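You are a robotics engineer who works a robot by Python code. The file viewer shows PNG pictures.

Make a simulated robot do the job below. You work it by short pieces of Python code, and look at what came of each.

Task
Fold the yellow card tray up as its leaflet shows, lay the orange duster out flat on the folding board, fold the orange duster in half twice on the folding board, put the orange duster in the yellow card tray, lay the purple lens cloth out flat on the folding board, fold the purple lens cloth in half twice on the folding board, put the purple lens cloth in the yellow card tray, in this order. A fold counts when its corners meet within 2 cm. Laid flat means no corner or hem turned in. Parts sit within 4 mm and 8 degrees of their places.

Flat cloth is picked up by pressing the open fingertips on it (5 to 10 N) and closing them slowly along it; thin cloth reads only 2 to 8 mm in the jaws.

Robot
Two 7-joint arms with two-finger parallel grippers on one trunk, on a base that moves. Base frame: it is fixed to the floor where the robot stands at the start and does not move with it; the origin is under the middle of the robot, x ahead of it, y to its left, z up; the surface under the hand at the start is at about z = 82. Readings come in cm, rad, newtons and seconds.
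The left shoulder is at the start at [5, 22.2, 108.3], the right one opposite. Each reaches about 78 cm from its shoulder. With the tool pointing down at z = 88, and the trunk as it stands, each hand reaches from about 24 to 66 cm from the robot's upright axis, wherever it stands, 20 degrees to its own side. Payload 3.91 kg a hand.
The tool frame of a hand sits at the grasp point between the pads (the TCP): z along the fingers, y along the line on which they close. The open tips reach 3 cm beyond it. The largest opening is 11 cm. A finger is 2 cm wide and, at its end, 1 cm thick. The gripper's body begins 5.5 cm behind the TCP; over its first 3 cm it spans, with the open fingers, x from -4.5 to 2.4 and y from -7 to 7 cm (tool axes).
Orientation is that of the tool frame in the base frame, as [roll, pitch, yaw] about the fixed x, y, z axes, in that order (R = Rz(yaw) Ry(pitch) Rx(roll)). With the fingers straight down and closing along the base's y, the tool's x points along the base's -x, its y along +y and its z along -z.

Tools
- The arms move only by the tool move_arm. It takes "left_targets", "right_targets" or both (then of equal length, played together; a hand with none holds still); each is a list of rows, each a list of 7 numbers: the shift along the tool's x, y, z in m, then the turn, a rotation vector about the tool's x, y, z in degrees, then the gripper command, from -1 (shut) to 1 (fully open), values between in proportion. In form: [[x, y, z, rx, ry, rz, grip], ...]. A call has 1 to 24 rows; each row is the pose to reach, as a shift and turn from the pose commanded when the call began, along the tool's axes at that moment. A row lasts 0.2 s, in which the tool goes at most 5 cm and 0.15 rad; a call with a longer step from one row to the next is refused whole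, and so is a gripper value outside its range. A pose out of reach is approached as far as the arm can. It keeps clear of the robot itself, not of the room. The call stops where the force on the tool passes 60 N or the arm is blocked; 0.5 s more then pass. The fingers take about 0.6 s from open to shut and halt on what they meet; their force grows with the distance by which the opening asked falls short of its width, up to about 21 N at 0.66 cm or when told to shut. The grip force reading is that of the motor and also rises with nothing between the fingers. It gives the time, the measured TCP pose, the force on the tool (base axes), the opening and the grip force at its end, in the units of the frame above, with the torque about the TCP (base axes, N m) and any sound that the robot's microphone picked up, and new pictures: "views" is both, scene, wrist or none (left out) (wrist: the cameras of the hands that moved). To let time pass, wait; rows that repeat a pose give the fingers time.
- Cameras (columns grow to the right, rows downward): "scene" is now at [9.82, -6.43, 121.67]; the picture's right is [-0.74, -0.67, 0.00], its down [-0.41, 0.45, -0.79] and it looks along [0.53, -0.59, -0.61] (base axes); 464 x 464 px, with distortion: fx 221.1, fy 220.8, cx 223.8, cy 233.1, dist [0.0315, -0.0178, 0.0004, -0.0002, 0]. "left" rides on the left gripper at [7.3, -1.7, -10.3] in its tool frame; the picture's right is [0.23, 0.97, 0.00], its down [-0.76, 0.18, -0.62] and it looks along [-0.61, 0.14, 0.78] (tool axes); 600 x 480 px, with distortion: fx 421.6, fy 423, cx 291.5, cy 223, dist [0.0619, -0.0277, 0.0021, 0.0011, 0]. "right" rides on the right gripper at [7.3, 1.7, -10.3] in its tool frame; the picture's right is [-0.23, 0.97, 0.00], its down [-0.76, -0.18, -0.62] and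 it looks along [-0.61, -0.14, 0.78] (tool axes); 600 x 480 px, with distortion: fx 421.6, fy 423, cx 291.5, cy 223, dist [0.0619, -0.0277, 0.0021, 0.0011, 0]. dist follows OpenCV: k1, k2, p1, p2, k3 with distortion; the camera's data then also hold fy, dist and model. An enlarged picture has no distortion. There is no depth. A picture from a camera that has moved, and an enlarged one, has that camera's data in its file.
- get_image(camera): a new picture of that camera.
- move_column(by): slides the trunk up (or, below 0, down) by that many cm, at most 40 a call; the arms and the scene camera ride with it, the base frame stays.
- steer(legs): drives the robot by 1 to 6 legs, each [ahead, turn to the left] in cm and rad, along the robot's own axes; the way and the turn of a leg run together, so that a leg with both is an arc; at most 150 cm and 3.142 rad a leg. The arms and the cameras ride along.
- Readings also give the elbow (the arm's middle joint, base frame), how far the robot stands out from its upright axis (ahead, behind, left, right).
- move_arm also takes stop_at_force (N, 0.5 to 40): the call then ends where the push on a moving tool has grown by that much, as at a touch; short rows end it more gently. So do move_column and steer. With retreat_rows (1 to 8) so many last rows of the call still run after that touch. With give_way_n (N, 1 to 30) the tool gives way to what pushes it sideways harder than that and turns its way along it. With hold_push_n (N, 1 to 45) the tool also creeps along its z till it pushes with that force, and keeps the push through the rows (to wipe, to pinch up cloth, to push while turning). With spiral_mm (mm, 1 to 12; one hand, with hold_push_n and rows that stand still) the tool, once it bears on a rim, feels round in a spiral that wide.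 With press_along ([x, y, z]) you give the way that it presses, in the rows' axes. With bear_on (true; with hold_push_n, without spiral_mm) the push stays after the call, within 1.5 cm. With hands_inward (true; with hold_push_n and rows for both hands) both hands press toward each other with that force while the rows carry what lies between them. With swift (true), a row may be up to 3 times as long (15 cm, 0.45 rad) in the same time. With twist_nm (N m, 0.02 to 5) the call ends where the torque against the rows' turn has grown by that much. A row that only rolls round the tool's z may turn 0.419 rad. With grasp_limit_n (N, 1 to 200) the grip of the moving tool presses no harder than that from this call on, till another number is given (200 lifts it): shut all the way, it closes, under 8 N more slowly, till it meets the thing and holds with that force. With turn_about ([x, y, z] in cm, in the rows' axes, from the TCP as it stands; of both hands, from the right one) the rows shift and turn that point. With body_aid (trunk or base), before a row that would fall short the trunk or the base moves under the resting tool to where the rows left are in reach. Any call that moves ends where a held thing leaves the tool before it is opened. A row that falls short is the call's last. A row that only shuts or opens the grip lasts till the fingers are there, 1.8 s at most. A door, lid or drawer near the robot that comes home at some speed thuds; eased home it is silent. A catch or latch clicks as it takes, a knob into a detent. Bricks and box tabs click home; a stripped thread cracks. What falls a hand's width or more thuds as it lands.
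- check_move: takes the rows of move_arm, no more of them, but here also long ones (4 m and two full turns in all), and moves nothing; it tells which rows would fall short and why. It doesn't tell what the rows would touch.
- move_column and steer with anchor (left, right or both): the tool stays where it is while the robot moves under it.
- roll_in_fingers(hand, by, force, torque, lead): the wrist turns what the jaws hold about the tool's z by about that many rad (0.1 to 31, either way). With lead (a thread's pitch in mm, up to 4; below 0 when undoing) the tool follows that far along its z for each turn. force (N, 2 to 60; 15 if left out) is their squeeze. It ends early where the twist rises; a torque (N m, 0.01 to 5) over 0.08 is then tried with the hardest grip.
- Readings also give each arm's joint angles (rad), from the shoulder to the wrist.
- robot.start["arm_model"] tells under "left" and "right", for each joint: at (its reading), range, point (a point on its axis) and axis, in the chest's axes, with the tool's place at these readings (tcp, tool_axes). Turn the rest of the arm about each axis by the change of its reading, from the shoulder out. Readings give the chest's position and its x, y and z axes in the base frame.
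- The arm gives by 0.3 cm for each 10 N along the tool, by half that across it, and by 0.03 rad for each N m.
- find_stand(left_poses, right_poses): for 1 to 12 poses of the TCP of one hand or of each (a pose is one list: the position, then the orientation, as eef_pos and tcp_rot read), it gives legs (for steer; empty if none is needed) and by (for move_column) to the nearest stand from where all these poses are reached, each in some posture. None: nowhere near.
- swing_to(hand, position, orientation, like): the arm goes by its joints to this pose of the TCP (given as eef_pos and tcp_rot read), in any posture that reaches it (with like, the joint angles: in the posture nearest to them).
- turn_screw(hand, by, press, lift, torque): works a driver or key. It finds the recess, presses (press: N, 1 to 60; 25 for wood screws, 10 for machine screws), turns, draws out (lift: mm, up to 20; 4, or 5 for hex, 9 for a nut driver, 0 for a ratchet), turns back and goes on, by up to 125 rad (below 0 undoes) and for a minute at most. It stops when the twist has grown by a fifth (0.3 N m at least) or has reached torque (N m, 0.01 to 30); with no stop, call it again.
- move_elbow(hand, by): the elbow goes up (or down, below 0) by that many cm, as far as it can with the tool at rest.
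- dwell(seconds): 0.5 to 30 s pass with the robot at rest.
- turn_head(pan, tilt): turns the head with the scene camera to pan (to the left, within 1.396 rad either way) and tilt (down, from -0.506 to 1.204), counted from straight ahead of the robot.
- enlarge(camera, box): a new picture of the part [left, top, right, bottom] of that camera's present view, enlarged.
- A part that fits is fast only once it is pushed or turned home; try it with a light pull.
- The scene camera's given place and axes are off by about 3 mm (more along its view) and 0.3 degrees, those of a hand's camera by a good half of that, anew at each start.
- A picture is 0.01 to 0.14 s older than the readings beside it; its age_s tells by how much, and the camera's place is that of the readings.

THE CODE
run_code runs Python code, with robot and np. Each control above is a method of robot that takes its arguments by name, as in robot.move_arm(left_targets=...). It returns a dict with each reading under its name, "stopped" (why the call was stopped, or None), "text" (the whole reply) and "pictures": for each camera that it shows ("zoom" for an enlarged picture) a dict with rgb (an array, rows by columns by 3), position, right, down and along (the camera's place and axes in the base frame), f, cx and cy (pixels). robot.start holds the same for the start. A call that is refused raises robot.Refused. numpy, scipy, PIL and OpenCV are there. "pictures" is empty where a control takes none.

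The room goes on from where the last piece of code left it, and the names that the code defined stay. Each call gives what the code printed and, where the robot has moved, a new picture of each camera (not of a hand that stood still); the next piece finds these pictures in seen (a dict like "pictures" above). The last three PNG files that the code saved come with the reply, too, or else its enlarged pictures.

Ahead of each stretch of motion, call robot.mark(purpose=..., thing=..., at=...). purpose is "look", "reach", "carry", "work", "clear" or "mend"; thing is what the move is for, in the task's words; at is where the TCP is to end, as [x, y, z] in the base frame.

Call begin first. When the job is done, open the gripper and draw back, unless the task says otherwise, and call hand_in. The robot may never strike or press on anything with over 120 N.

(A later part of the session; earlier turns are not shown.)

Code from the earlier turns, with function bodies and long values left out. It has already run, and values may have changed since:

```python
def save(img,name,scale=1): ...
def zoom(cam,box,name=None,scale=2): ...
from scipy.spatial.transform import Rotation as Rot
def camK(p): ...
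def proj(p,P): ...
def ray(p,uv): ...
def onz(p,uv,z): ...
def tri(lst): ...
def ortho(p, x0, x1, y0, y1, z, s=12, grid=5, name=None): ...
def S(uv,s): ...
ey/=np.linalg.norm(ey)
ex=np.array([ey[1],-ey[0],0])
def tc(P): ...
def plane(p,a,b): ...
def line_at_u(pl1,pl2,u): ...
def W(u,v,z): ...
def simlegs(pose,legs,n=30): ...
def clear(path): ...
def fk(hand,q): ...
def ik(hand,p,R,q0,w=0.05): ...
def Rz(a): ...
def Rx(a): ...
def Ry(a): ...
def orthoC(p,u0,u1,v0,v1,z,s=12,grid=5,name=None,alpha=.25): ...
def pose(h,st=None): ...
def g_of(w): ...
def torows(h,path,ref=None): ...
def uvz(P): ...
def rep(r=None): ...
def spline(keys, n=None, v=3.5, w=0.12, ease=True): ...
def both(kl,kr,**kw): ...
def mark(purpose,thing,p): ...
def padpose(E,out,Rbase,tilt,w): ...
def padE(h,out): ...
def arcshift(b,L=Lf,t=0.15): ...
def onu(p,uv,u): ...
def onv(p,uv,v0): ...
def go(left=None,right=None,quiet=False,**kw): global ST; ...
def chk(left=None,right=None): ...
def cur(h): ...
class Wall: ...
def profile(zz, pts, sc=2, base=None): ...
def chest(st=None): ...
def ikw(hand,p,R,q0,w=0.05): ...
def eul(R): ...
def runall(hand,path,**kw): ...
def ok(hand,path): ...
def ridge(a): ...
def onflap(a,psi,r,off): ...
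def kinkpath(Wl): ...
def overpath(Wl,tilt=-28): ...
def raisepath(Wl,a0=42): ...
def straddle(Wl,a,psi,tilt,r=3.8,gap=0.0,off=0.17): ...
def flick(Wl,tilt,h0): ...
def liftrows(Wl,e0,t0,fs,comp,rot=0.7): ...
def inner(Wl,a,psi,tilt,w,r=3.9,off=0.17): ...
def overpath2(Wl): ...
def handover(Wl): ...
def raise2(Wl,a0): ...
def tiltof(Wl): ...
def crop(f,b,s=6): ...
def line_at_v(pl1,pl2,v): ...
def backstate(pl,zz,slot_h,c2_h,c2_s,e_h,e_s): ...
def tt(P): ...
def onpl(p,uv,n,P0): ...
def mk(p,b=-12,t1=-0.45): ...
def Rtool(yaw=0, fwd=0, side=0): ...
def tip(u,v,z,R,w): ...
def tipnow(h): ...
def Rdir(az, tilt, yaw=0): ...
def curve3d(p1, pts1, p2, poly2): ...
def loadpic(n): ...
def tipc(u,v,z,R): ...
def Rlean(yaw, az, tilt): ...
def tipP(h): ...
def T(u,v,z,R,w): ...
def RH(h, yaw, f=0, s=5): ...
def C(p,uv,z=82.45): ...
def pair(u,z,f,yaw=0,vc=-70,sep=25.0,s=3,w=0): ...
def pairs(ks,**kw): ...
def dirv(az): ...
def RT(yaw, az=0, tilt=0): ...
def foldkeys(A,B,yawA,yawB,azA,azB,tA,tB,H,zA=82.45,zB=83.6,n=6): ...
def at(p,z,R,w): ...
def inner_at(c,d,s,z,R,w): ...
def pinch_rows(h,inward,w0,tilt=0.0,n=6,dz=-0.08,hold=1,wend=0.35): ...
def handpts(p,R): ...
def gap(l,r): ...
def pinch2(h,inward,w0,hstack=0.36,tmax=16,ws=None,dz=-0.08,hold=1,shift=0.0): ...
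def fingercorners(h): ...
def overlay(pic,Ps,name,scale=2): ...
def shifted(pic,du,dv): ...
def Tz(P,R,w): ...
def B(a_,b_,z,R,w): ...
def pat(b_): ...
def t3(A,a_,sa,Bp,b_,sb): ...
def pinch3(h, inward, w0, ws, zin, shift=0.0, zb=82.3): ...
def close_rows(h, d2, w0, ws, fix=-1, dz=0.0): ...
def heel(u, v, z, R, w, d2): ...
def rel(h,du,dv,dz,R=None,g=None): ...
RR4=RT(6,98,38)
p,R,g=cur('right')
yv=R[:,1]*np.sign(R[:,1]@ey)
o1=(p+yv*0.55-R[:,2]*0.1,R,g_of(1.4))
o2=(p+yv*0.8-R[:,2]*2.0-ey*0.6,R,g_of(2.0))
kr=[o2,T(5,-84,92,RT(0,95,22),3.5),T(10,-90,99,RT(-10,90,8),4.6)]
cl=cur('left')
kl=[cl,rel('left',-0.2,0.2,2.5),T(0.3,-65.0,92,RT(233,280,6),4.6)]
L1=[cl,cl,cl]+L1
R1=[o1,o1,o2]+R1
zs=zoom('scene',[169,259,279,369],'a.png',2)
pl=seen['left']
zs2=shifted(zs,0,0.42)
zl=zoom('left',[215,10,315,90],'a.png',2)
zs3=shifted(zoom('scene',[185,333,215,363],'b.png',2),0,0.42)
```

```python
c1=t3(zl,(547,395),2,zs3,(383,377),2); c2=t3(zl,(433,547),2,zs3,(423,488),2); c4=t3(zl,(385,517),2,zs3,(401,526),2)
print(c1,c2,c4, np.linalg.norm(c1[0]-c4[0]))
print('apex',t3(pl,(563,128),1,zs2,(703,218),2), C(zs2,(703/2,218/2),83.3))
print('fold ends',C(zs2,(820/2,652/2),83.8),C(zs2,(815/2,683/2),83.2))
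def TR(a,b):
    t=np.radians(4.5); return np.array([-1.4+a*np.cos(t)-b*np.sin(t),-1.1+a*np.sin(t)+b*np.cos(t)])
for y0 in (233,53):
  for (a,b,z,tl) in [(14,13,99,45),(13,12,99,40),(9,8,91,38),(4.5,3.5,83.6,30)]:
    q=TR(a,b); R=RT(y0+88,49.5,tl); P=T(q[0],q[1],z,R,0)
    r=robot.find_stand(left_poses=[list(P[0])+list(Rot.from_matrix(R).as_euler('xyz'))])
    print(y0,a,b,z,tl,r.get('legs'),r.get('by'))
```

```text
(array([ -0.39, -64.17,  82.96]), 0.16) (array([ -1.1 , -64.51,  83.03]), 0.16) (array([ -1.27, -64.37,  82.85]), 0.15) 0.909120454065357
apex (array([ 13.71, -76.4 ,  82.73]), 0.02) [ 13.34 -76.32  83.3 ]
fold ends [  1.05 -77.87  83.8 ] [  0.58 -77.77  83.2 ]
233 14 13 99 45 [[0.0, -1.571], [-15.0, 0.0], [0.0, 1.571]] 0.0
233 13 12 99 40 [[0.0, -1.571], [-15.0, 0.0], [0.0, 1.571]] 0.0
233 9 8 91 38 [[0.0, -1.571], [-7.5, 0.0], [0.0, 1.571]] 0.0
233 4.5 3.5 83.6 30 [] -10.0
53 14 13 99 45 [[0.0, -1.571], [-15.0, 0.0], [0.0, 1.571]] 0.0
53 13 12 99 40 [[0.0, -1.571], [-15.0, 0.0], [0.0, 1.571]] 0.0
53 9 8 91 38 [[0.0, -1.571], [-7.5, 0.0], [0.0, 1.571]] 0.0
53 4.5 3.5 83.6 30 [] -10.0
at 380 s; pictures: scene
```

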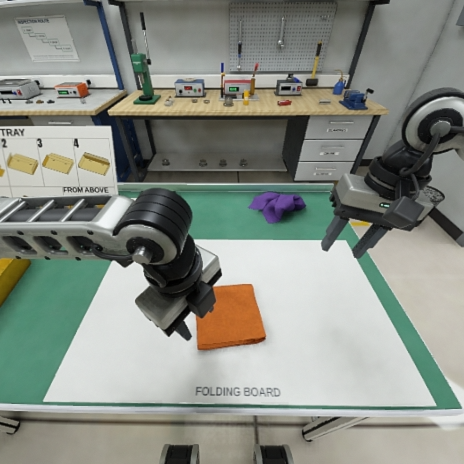

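```python
cor=np.array([-0.9,-64.3]); apx=np.array([13.6,-76.4]); dg=(apx-cor)/np.linalg.norm(apx-cor); azd=np.degrees(np.arctan2(dg[1],dg[0])); print(azd)
yaw0=azd-90+360
def TT(a,b,z,R,w): q=TR(a,b); return T(q[0],q[1],z,R,w)
P0=cor+dg*3.2
def carry(y0):
    y1=y0+(49.5-azd)
    return [at(P0,83,RT(y0),0),at(P0+dg*4,92,RT(y0,azd,10),0),at(P0+dg*8,104,RT(y0+5,azd+5,18),0),T(8,-40,108,RT(y0+40,azd+40,28),0),T(8,-12,108,RT(y1-12,38,38),0),
        TT(12,11,103,RT(y1,49.5,42),0),TT(12.5,11.5,98,RT(y1,49.5,42),0),TT(9,8,90.5,RT(y1,49.5,38),0),TT(4.5,3.5,83.6,RT(y1,49.5,30),0)]
for y0 in (yaw0,yaw0-180):
    ks=carry(y0)
    pre=[] if y0>100 else [T(0.3,-65,92,RT(140),4.6),T(0.3,-65,90,RT(y0),4.6)]
    print(y0); r=chk(pre+ks,None)
```

```text
-39.844415682593784
230.1555843174062
every row is in reach
50.15558431740621
left hand would fall short: row 2, 3, 4, 5 (row 2: joint 3, 7 at its end (1 is at the shoulder); short by 1.0 cm and 2.164 rad; another posture of the arm reaches the last pose; with body_aid the robot looks for a place from which the rows are in reach)
at 380 s; pictures: scene
```

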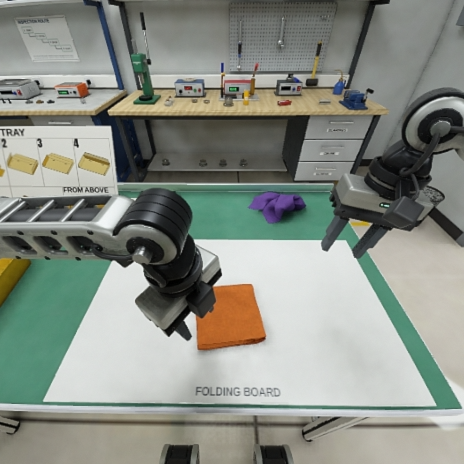

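```python
Rp=RT(yaw0); w0=4.4
Pc=cor+dg*(2.1+w0/2)
kl=[cur('left'),at(Pc-dg*0.3,86.5,RT(yaw0,280,1),w0),at(Pc,83.25,Rp,w0)]
mark('reach','orange duster',kl[-1][0])
go(spline(kl,v=2.5),None,quiet=True)
go([cur('left')]*3,None,hold_push_n=7)
print(tipnow('left'))
save(seen['left']['rgb'] if False else robot.get_image(camera='left')['pictures']['left']['rgb'],'a.png',2)
```

```text
t 382.5 stopped None
  left uvz [  2.35 -67.06  85.72] rot [  -0.2    0.  -129.5] F [1.  1.  7.1] T [ 0.11  0.1  -0.05] open 4.43 gf 0.2
  right uvz [ 10.07 -90.56 101.68] rot [  8.2   0.5 -10. ] F [-0.2 -0.4  0. ] T [0.01 0.03 0.  ] open 4.55 gf 0.1
   ["left joints allow a turn about the tool's z of: [5.585, -0.524]"]
[  2.34 -67.06  82.72]
at 383 s; pictures: scene, left, a.png
```

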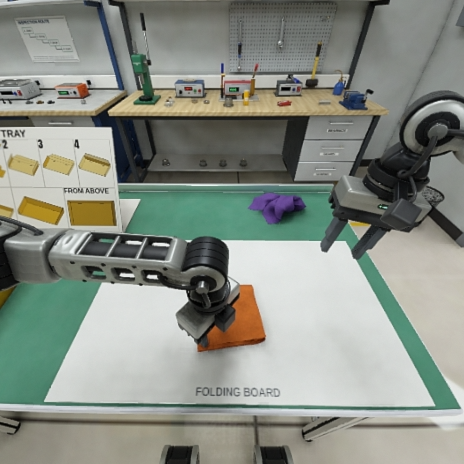

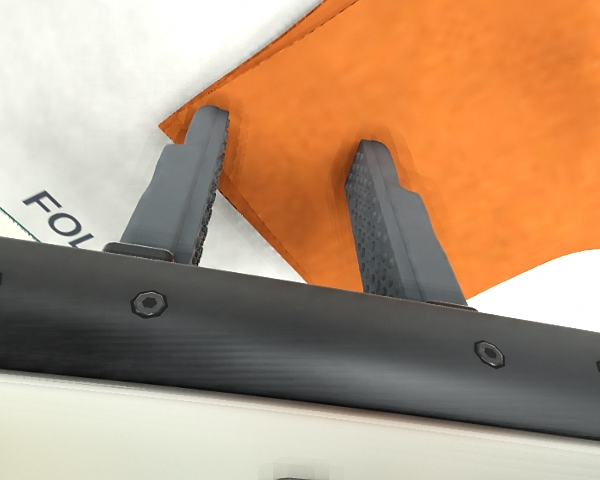

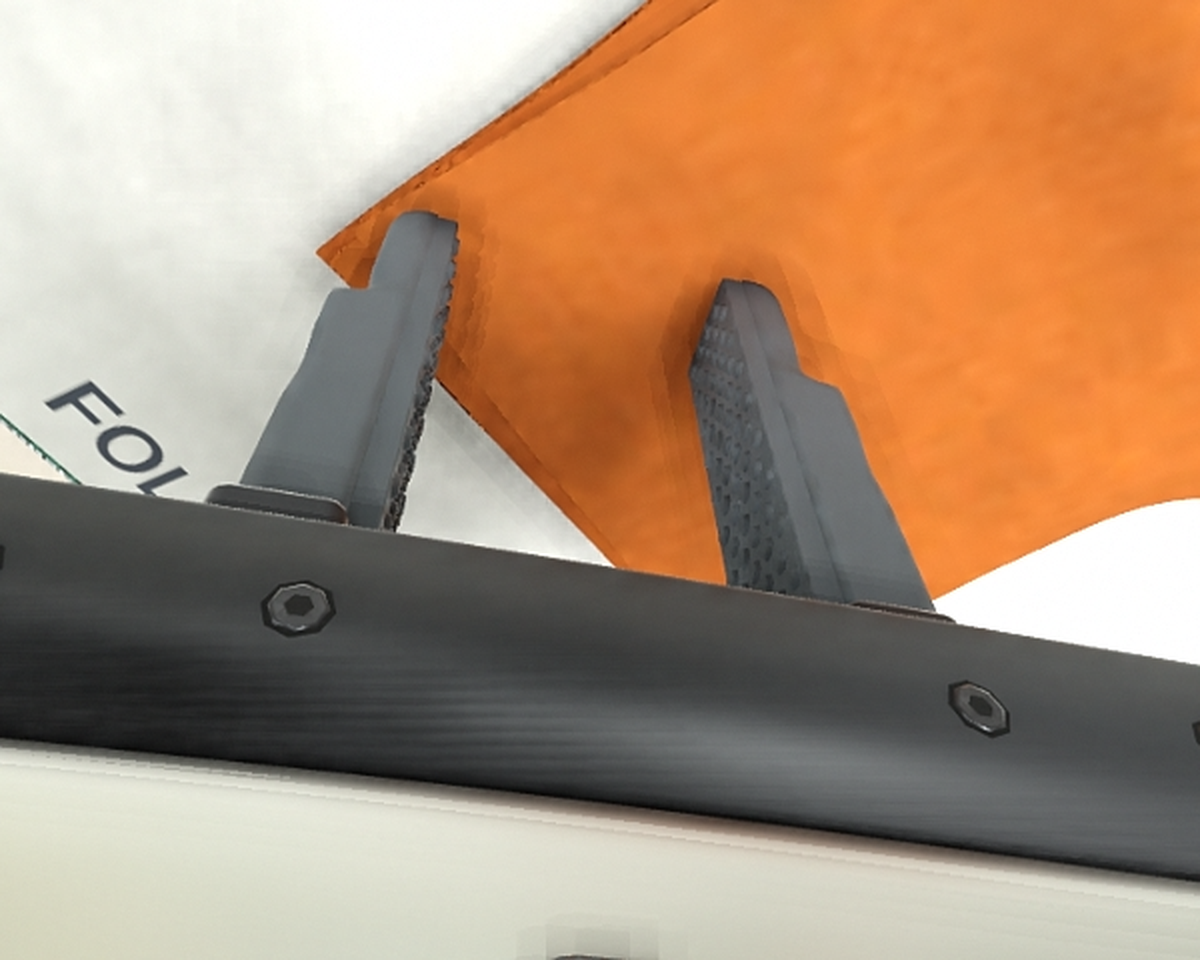

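```python
rows=pinch_rows('left',dg,4.4,tilt=0.0,n=7,dz=-0.2,hold=1,wend=0.6)
go(rows,None)
print(tipnow('left'))
zl=zoom('left',[150,20,450,260],'a.png',2)
zs=zoom('scene',[169,259,279,369],'b.png',2)
```

```text
t 384.6 stopped None
  left uvz [  3.77 -68.24  85.65] rot [ 0.000e+00  1.000e-01 -1.297e+02] F [-1.4  1.4 12.5] T [0.04 0.08 0.  ] open 0.31 gf 21.1
  right uvz [ 10.09 -90.61 101.76] rot [  8.2   0.4 -10. ] F [0.1 0.4 0.3] T [-0.04 -0.01  0.01] open 4.55 gf 0.0
   ["left joints allow a turn about the tool's z of: [5.585, -0.873]"]
[  3.77 -68.23  82.65]
at 385 s; pictures: scene, left, a.png, b.png
```

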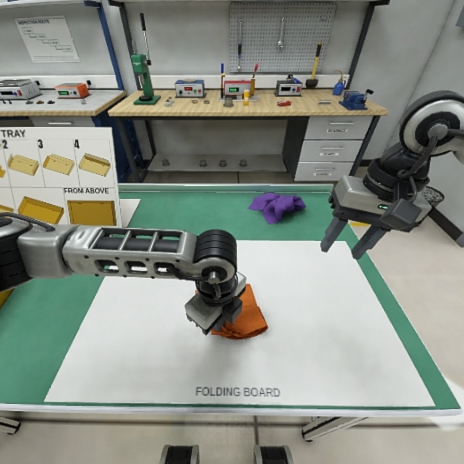

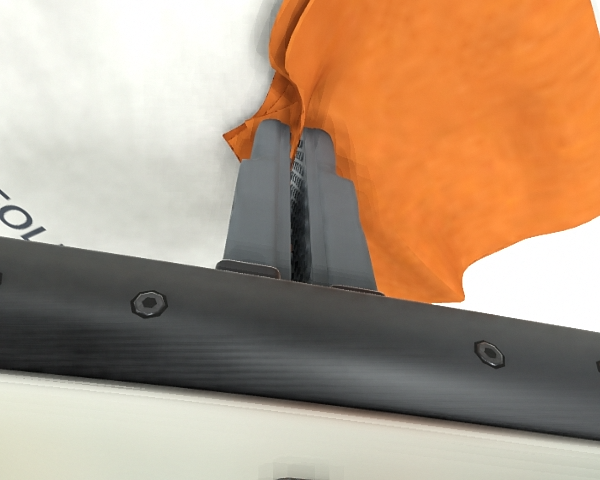

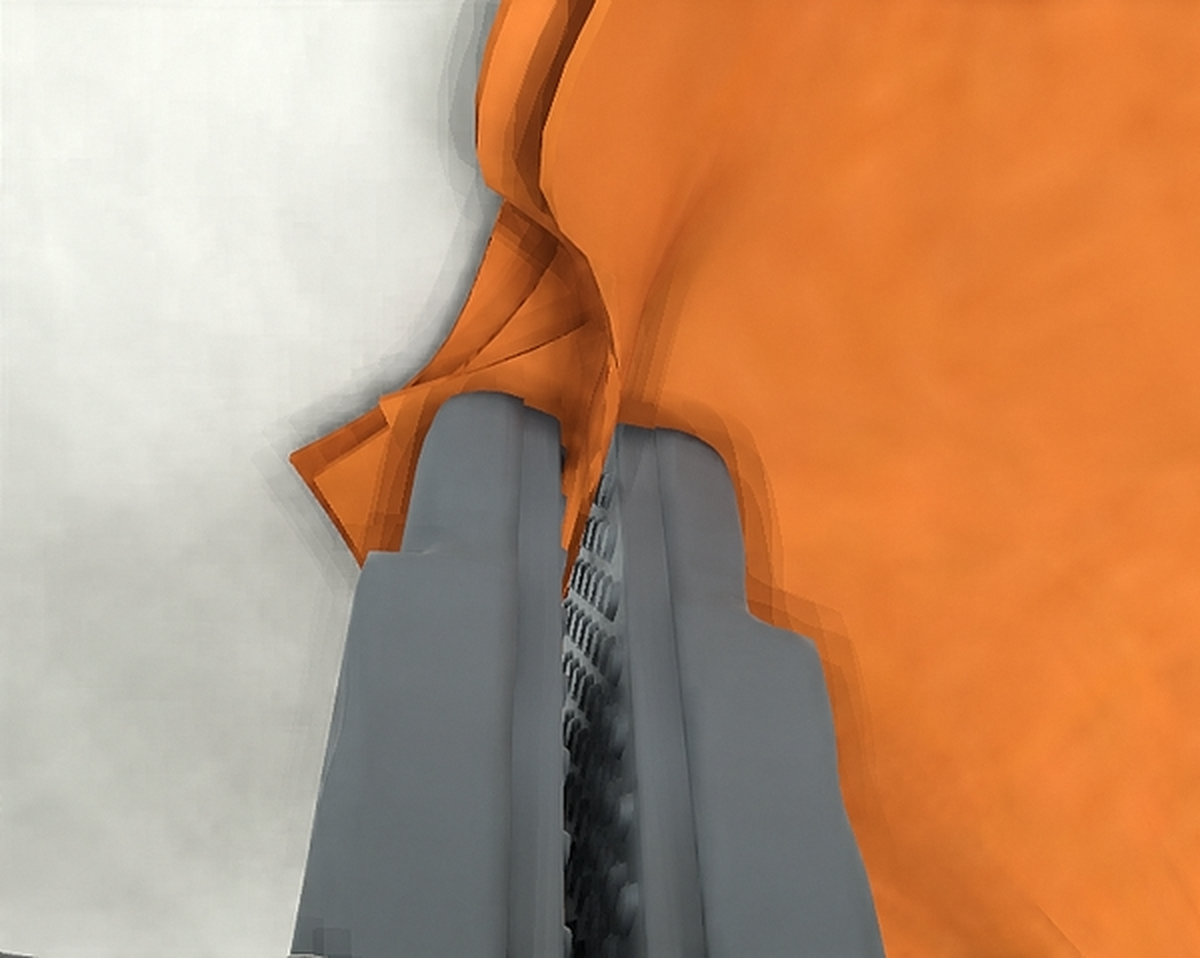

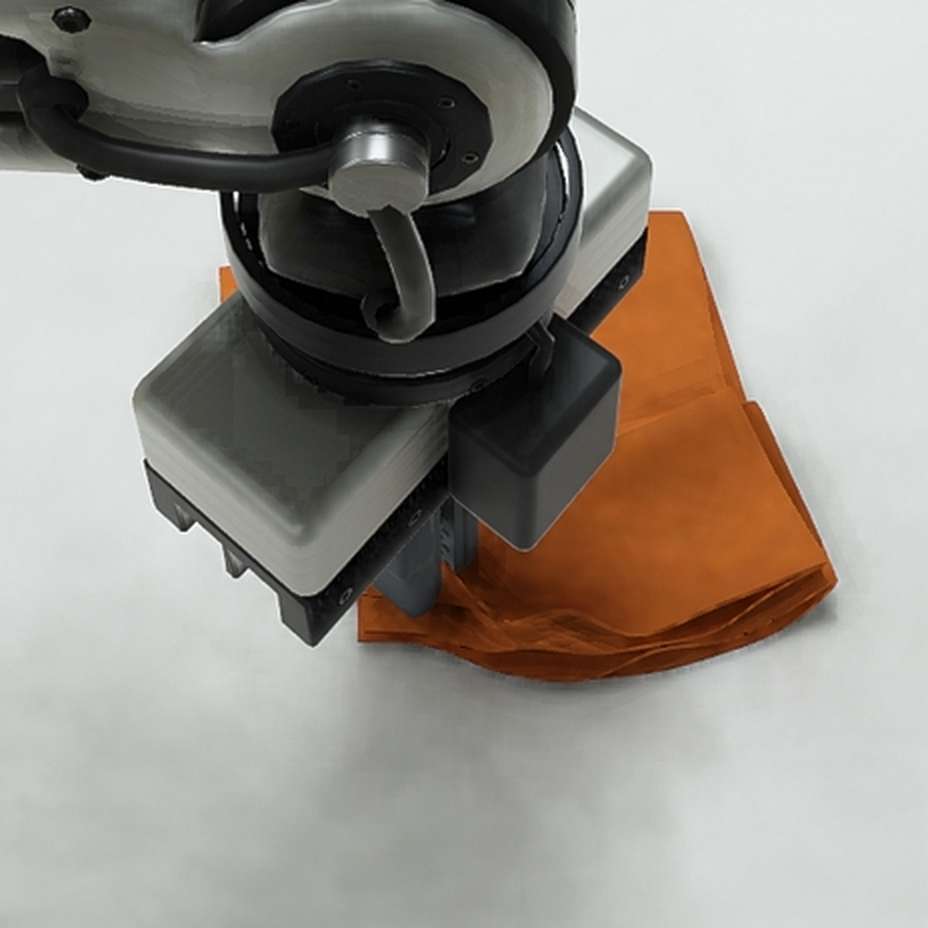

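```python
P1=np.array([3.77,-68.23])
mark('carry','orange duster',TT(4.5,3.5,83.6,RT(319,49.5,30),0)[0])
kl=[cur('left'),at(P1+dg*0.3,86.5,RT(yaw0,azd,4),0)]
kl=[(k[0],k[1],-1.) for k in kl]
go(spline(kl,v=1.5),None)
zl=zoom('left',[130,0,470,272],'a.png',2)
zs=zoom('scene',[169,259,279,369],'b.png',2)
```

```text
t 385.9 stopped None
  left uvz [  3.66 -68.17  89.1 ] rot [   2.4   -4.2 -129.8] F [-0.5  1.1 -0.2] T [-0.05  0.02  0.02] open 0.27 gf 21.0
  right uvz [ 10.   -90.58 101.78] rot [  8.2   0.5 -10. ] F [ 0.1 -0.1  0.1] T [ 0.    0.   -0.03] open 4.55 gf 0.0
   ["left joints allow a turn about the tool's z of: [5.585, -0.524]"]
at 386 s; pictures: scene, left, a.png, b.png
```

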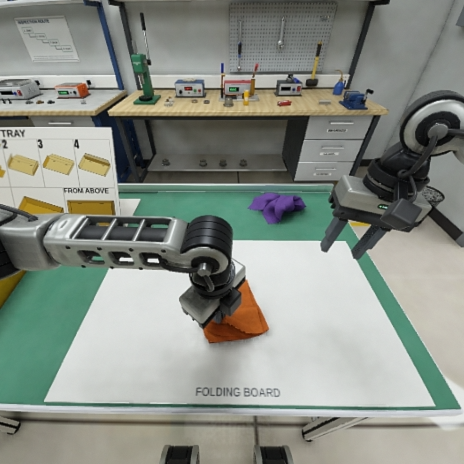

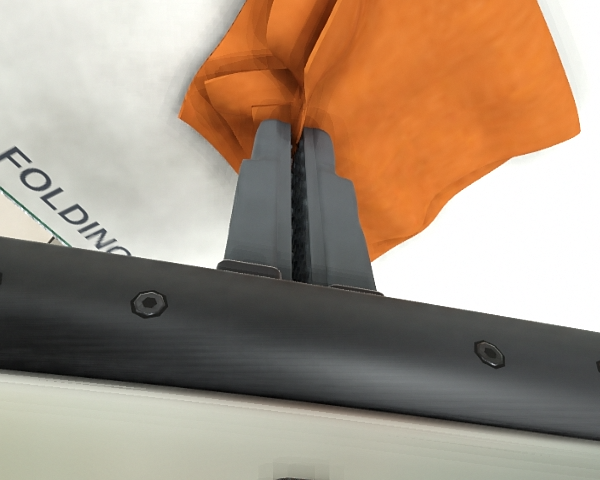

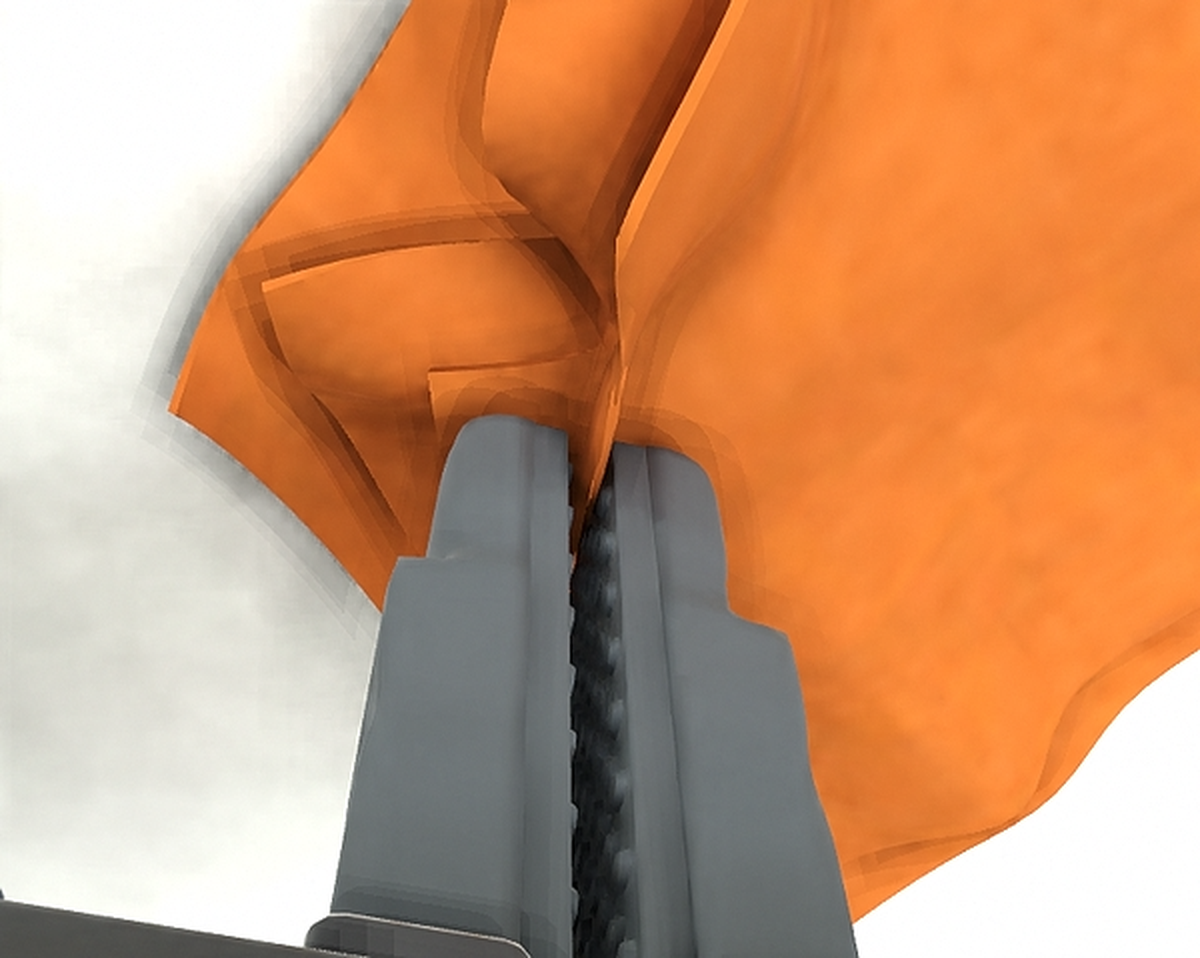

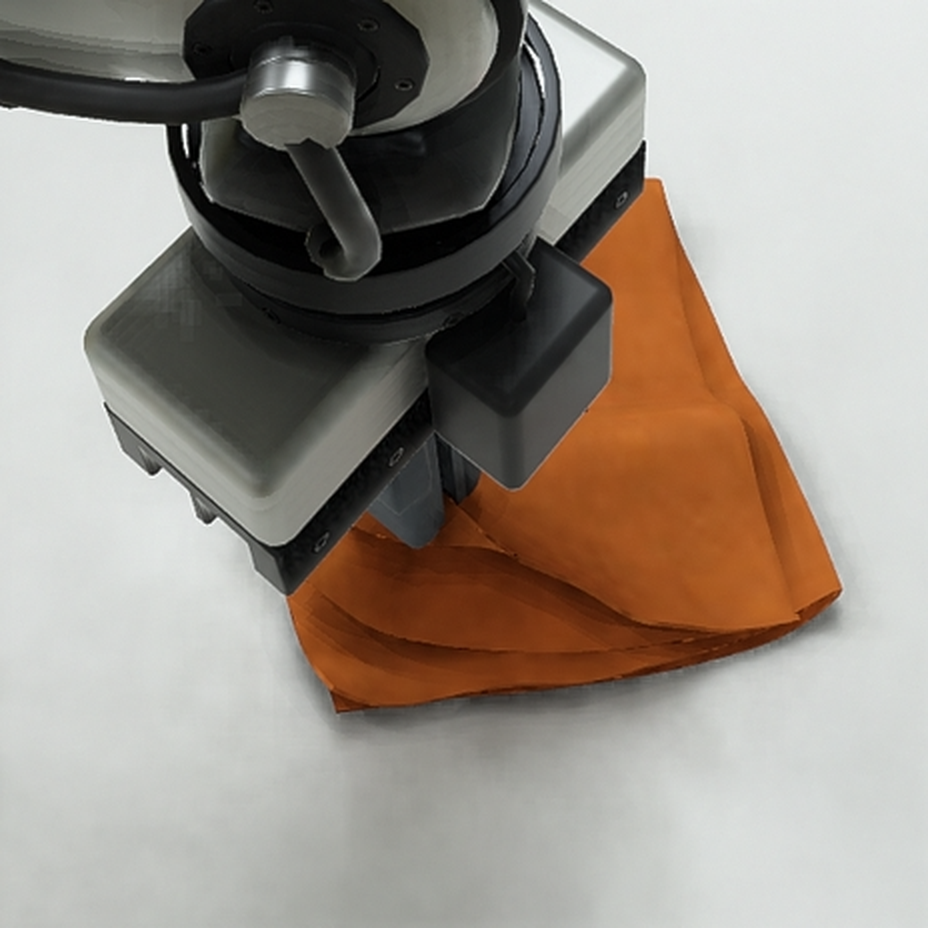

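```python
zs2=shifted(zs,0,0.42); pl=seen['left']
print('low',t3(zl,(170,410),2,zs2,(337,712),2))
print('L2',[C(zl,(263/2,285/2),z).round(1).tolist() for z in (83,84,85,86)])
print('L2 scene edge',[C(zs2,(300/2,592/2),z).round(1).tolist() for z in (83,84,85,86)])
print('L1',[C(zl,(428/2,372/2),z).round(1).tolist() for z in (85,85.5,86,86.5)])
print('apex',t3(pl,(580,131),1,zs2,(662,180),2))
print('fold ends',C(zs2,(838/2,592/2),83.2),C(zs2,(795/2,618/2),83.6))
print(tipnow('left'))
zs3=zoom('scene',[195,310,245,360],'a.png',2)
```

```text
low (array([-3.000e-02, -6.643e+01,  8.319e+01]), 0.13)
L2 [[1.6, -65.6, 83.0], [1.9, -65.4, 84.0], [2.2, -65.1, 85.0], [2.5, -64.8, 86.0]]
L2 scene edge [[2.9, -65.5, 83.0], [2.5, -65.6, 84.0], [2.0, -65.6, 85.0], [1.6, -65.7, 86.0]]
L1 [[3.1, -66.6, 85.0], [3.2, -66.4, 85.5], [3.4, -66.2, 86.0], [3.5, -66.0, 86.5]]
apex (array([ 14.85, -75.28,  83.09]), 0.1)
fold ends [  2.85 -78.67  83.2 ] [  2.05 -77.46  83.6 ]
[  3.82 -68.29  86.11]
at 386 s; pictures: a.png
```

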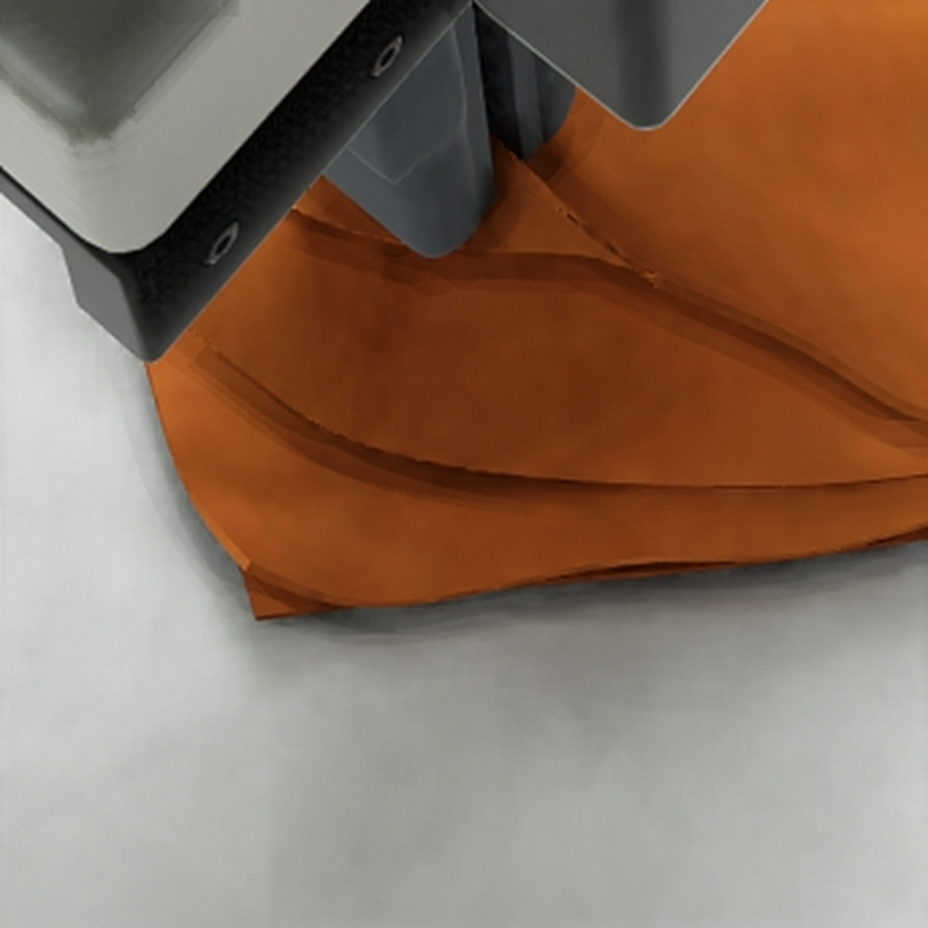

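```python
azs=-27.; ds=dirv(azs); ys=azs-90+360
Rs_=RT(ys,azs+180,1.0)
kl=[cur('left'),at(np.array([3.7,-68.45]),83.1,Rs_,0)]
kl=[(k[0],k[1],-1.) for k in kl]
mark('mend','orange duster',kl[-1][0])
go(spline(kl,v=1.5),None,quiet=True)
go([cur('left')]*2,None,hold_push_n=4,quiet=True)
p,R=pose('left'); d3=ds[0]*ex+ds[1]*ey; d3[2]=0
rows=[(p-d3*(w-0.3)/2+np.array([0,0,-0.1]),R,g_of(w)) for w in (0.9,1.5,2.1,2.7,3.3,3.3)]
go(rows,None)
print(tipnow('left'))
zl=zoom('left',[130,0,470,272],'a.png',2)
zs=zoom('scene',[169,259,279,369],'b.png',2)
```

```text
t 389.2 stopped None
  left uvz [  2.56 -67.7   85.76] rot [  -0.2    0.7 -117.2] F [ 0.4 -1.3  5.4] T [0.01 0.05 0.01] open 3.32 gf 0.0
  right uvz [  9.98 -90.58 101.76] rot [  8.2   0.5 -10. ] F [-0.9 -1.1  0. ] T [ 0.01 -0.02 -0.02] open 4.55 gf 0.0
   ["left joints allow a turn about the tool's z of: [5.76, -0.524]"]
[  2.54 -67.68  82.76]
at 389 s; pictures: scene, left, a.png, b.png
```

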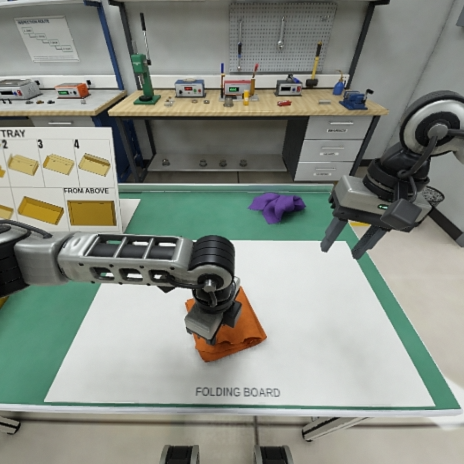

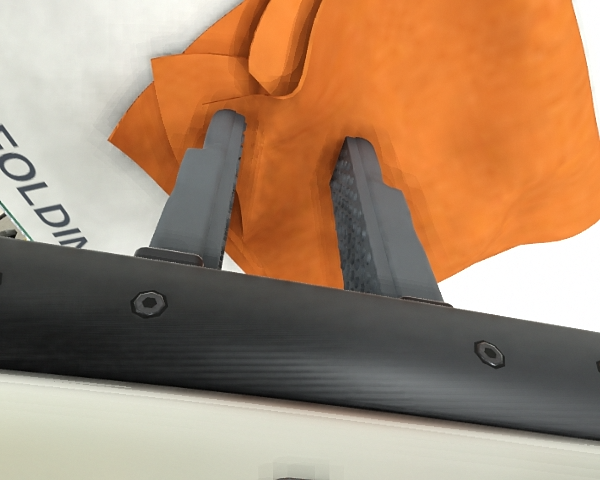

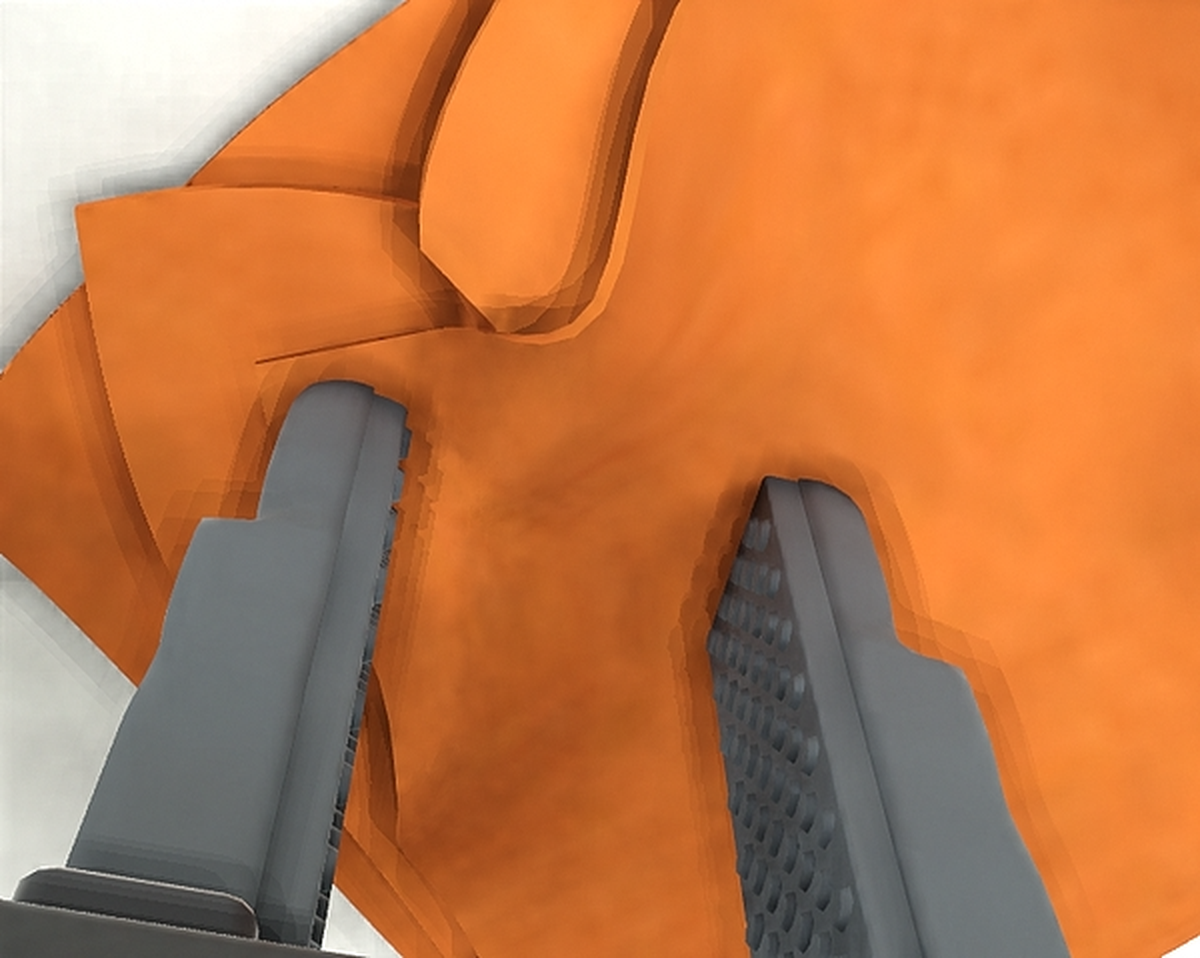

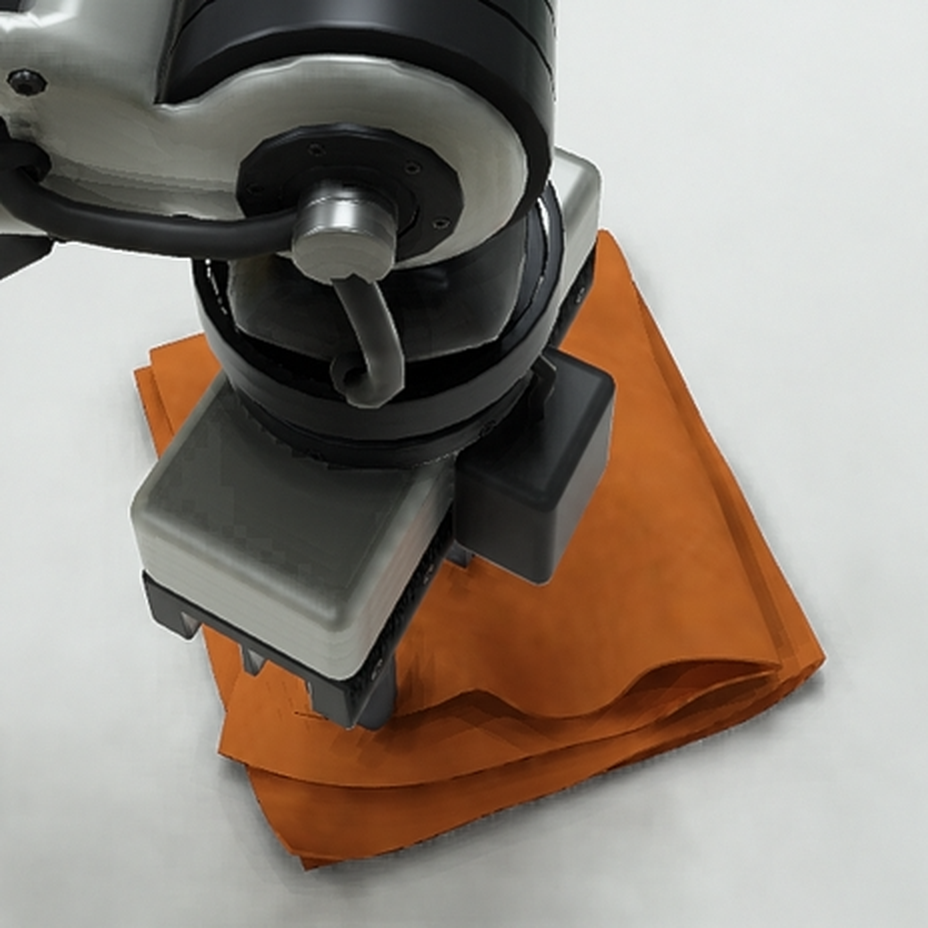

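```python
zs2=shifted(zs,0,0.42); pl=seen['left']
print('low',t3(pl,(108,140),1,zs2,(305,868),2))
print('L2',t3(zl,(77,207),2,zs2,(218,752),2))
print('L1',t3(zl,(257,362),2,zs2,(296,714),2))
print('spine L',C(zs2,(150/2,350/2),83.3),C(zs2,(134/2,370/2),82.8),'apex',C(zs2,(605/2,231/2),83.3),'ends',C(zs2,(825/2,657/2),83.2),C(zs2,(782/2,668/2),83.6))
tp=tipnow('left'); of=tp[:2]-ds*(3.32/2+0.5); print('outer finger',of)
RLd=RT(ys,azs,14)
def finger_at(q,z,R,w,d):  # pose with the outer finger's heel at q
    return heel(q[0],q[1],z,R,w,d)
h0=tp[:2]-ds*(3.32/2+0.9)
lk=finger_at(h0,82.66,RLd,3.3,ds)
for yr,az,tl in [(0,150,22),(-20,150,25),(-30,140,25),(20,150,25),(-90,140,25)]:
    rk=T(9.3,-68.5,83.2,RT(yr,az,tl),0)
    print(yr,az,tl,round(gap(lk,rk),1),round(gap(cur('left'),rk),1))
```

```text
low (array([ -3.37, -65.81,  83.15]), 0.22)
L2 (array([ -0.84, -63.68,  82.96]), 0.15)
L1 (array([ 8.000e-02, -6.544e+01,  8.272e+01]), 0.14)
spine L [  9.33 -61.05  83.3 ] [  9.02 -60.59  82.8 ] apex [ 13.09 -73.53  83.3 ] ends [  1.29 -78.14  83.2 ] [  0.87 -77.02  83.6 ]
outer finger [  0.61542591 -66.69938052]
0 150 22 0.2 0.1
-20 150 25 0.1 0.1
-30 140 25 0.1 0.1
20 150 25 0.2 0.2
-90 140 25 0.0 0.2
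at 389 s; pictures: none, as the robot has not moved
```

```python
best=[]
for yl,azl,tl in [(243,-50,22),(243,-60,28),(220,-65,28),(200,-75,28)]:
    lk=T(1.2,-66.9,83.2,RT(yl,azl,tl),0)
    for yr,az,tr in [(0,150,30),(-20,150,30),(20,140,30),(-160,150,30),(-130,140,30)]:
        rk=T(10.2,-69.0,83.2,RT(yr,az,tr),0)
        best.append((round(float(gap(lk,rk)),1),yl,azl,tl,yr,az,tr))
for b in sorted(best,reverse=True)[:20]: print(b)
```

```text
(4.5, 220, -65, 28, -160, 150, 30)
(4.3, 243, -60, 28, 20, 140, 30)
(4.3, 243, -60, 28, -20, 150, 30)
(4.3, 243, -60, 28, -160, 150, 30)
(4.1, 220, -65, 28, 20, 140, 30)
(4.0, 243, -50, 22, -160, 150, 30)
(4.0, 200, -75, 28, 20, 140, 30)
(3.9, 243, -60, 28, 0, 150, 30)
(3.9, 220, -65, 28, 0, 150, 30)
(3.8, 243, -50, 22, 20, 140, 30)
(3.7, 243, -60, 28, -130, 140, 30)
(3.7, 220, -65, 28, -20, 150, 30)
(3.6, 243, -50, 22, -20, 150, 30)
(3.6, 200, -75, 28, -20, 150, 30)
(3.6, 200, -75, 28, -160, 150, 30)
(3.4, 220, -65, 28, -130, 140, 30)
(3.3, 243, -50, 22, 0, 150, 30)
(3.2, 200, -75, 28, 0, 150, 30)
(3.1, 243, -50, 22, -130, 140, 30)
(3.1, 200, -75, 28, -130, 140, 30)
at 389 s; pictures: none, as the robot has not moved
```

```python
RLd=RT(243,-45,22); RRa=RT(0,150,31)
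kl=[cur('left'),rel('left',0,0,1.2),T(1.3,-67.0,85.2,RLd,0)]
kr=[cur('right'),T(13,-78,93,RT(-4,135,24),1.5),T(10.6,-69.6,86.2,RRa,0),T(10.2,-69.2,83.9,RRa,0)]
L1,R1=both(kl,kr,v=3.5)
nl=5; L1=spline(kl,nl); L1=L1+[L1[-1]]*(len(R1)-nl)
print([round(float(gap(l,r)),1) for l,r in zip(L1,R1)])
r=chk(L1+[T(-2.0,-67.2,83.2,RLd,0)],R1+[R1[-1]])
```

```text
[10.8, 11.6, 12.3, 12.4, 11.9, 10.3, 8.2, 6.1, 4.9, 4.1, 3.1]
every row is in reach
at 389 s; pictures: scene
```

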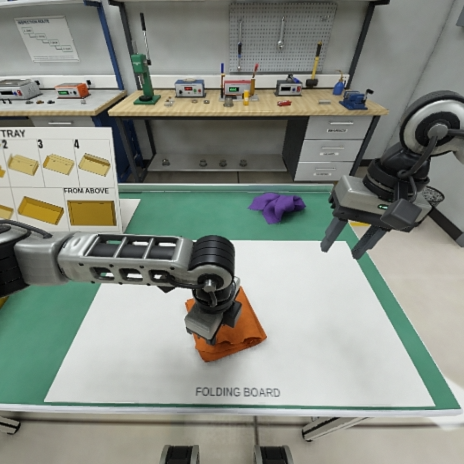

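```python
kr=[cur('right'),T(13,-78,93,RT(-4,135,24),1.5),T(10.0,-69.5,86.2,RRa,0),T(9.5,-69.1,83.8,RRa,0)]
R1=spline(kr,v=3.5); L1=spline(kl,5); L1=L1+[L1[-1]]*(len(R1)-5)
mark('mend','orange duster',kr[-1][0])
go(L1,R1,quiet=True)
go(None,[cur('right')]*3,hold_push_n=6,bear_on=True,press_along=list(pose('right')[1].T@np.array([0,0,-1.])))
print(tipnow('left'),tipnow('right'))
pl=robot.get_image(camera='left')['pictures']['left']
zl=zoom('left',[130,0,470,272],'a.png',2)
zs=zoom('scene',[169,269,279,379],'b.png',2)
```

```text
t 392.5 stopped None
  left uvz [  0.59 -66.25  87.97] rot [   5.9  -25.1 -115.2] F [-0.9 -0.7  0.3] T [ 0.    0.03 -0.02] open 0.19 gf 20.8
  right uvz [ 10.98 -69.89  85.96] rot [15.8 26.6  0.2] F [-0.1 -0.   7. ] T [-0.02  0.01  0.  ] open 0.03 gf 16.8
   ["right joints allow a turn about the tool's z of: [5.585, -0.698]"]
[  1.37 -67.04  85.18] [  9.65 -69.1   83.39]
at 393 s; pictures: scene, right, left, a.png, b.png
```

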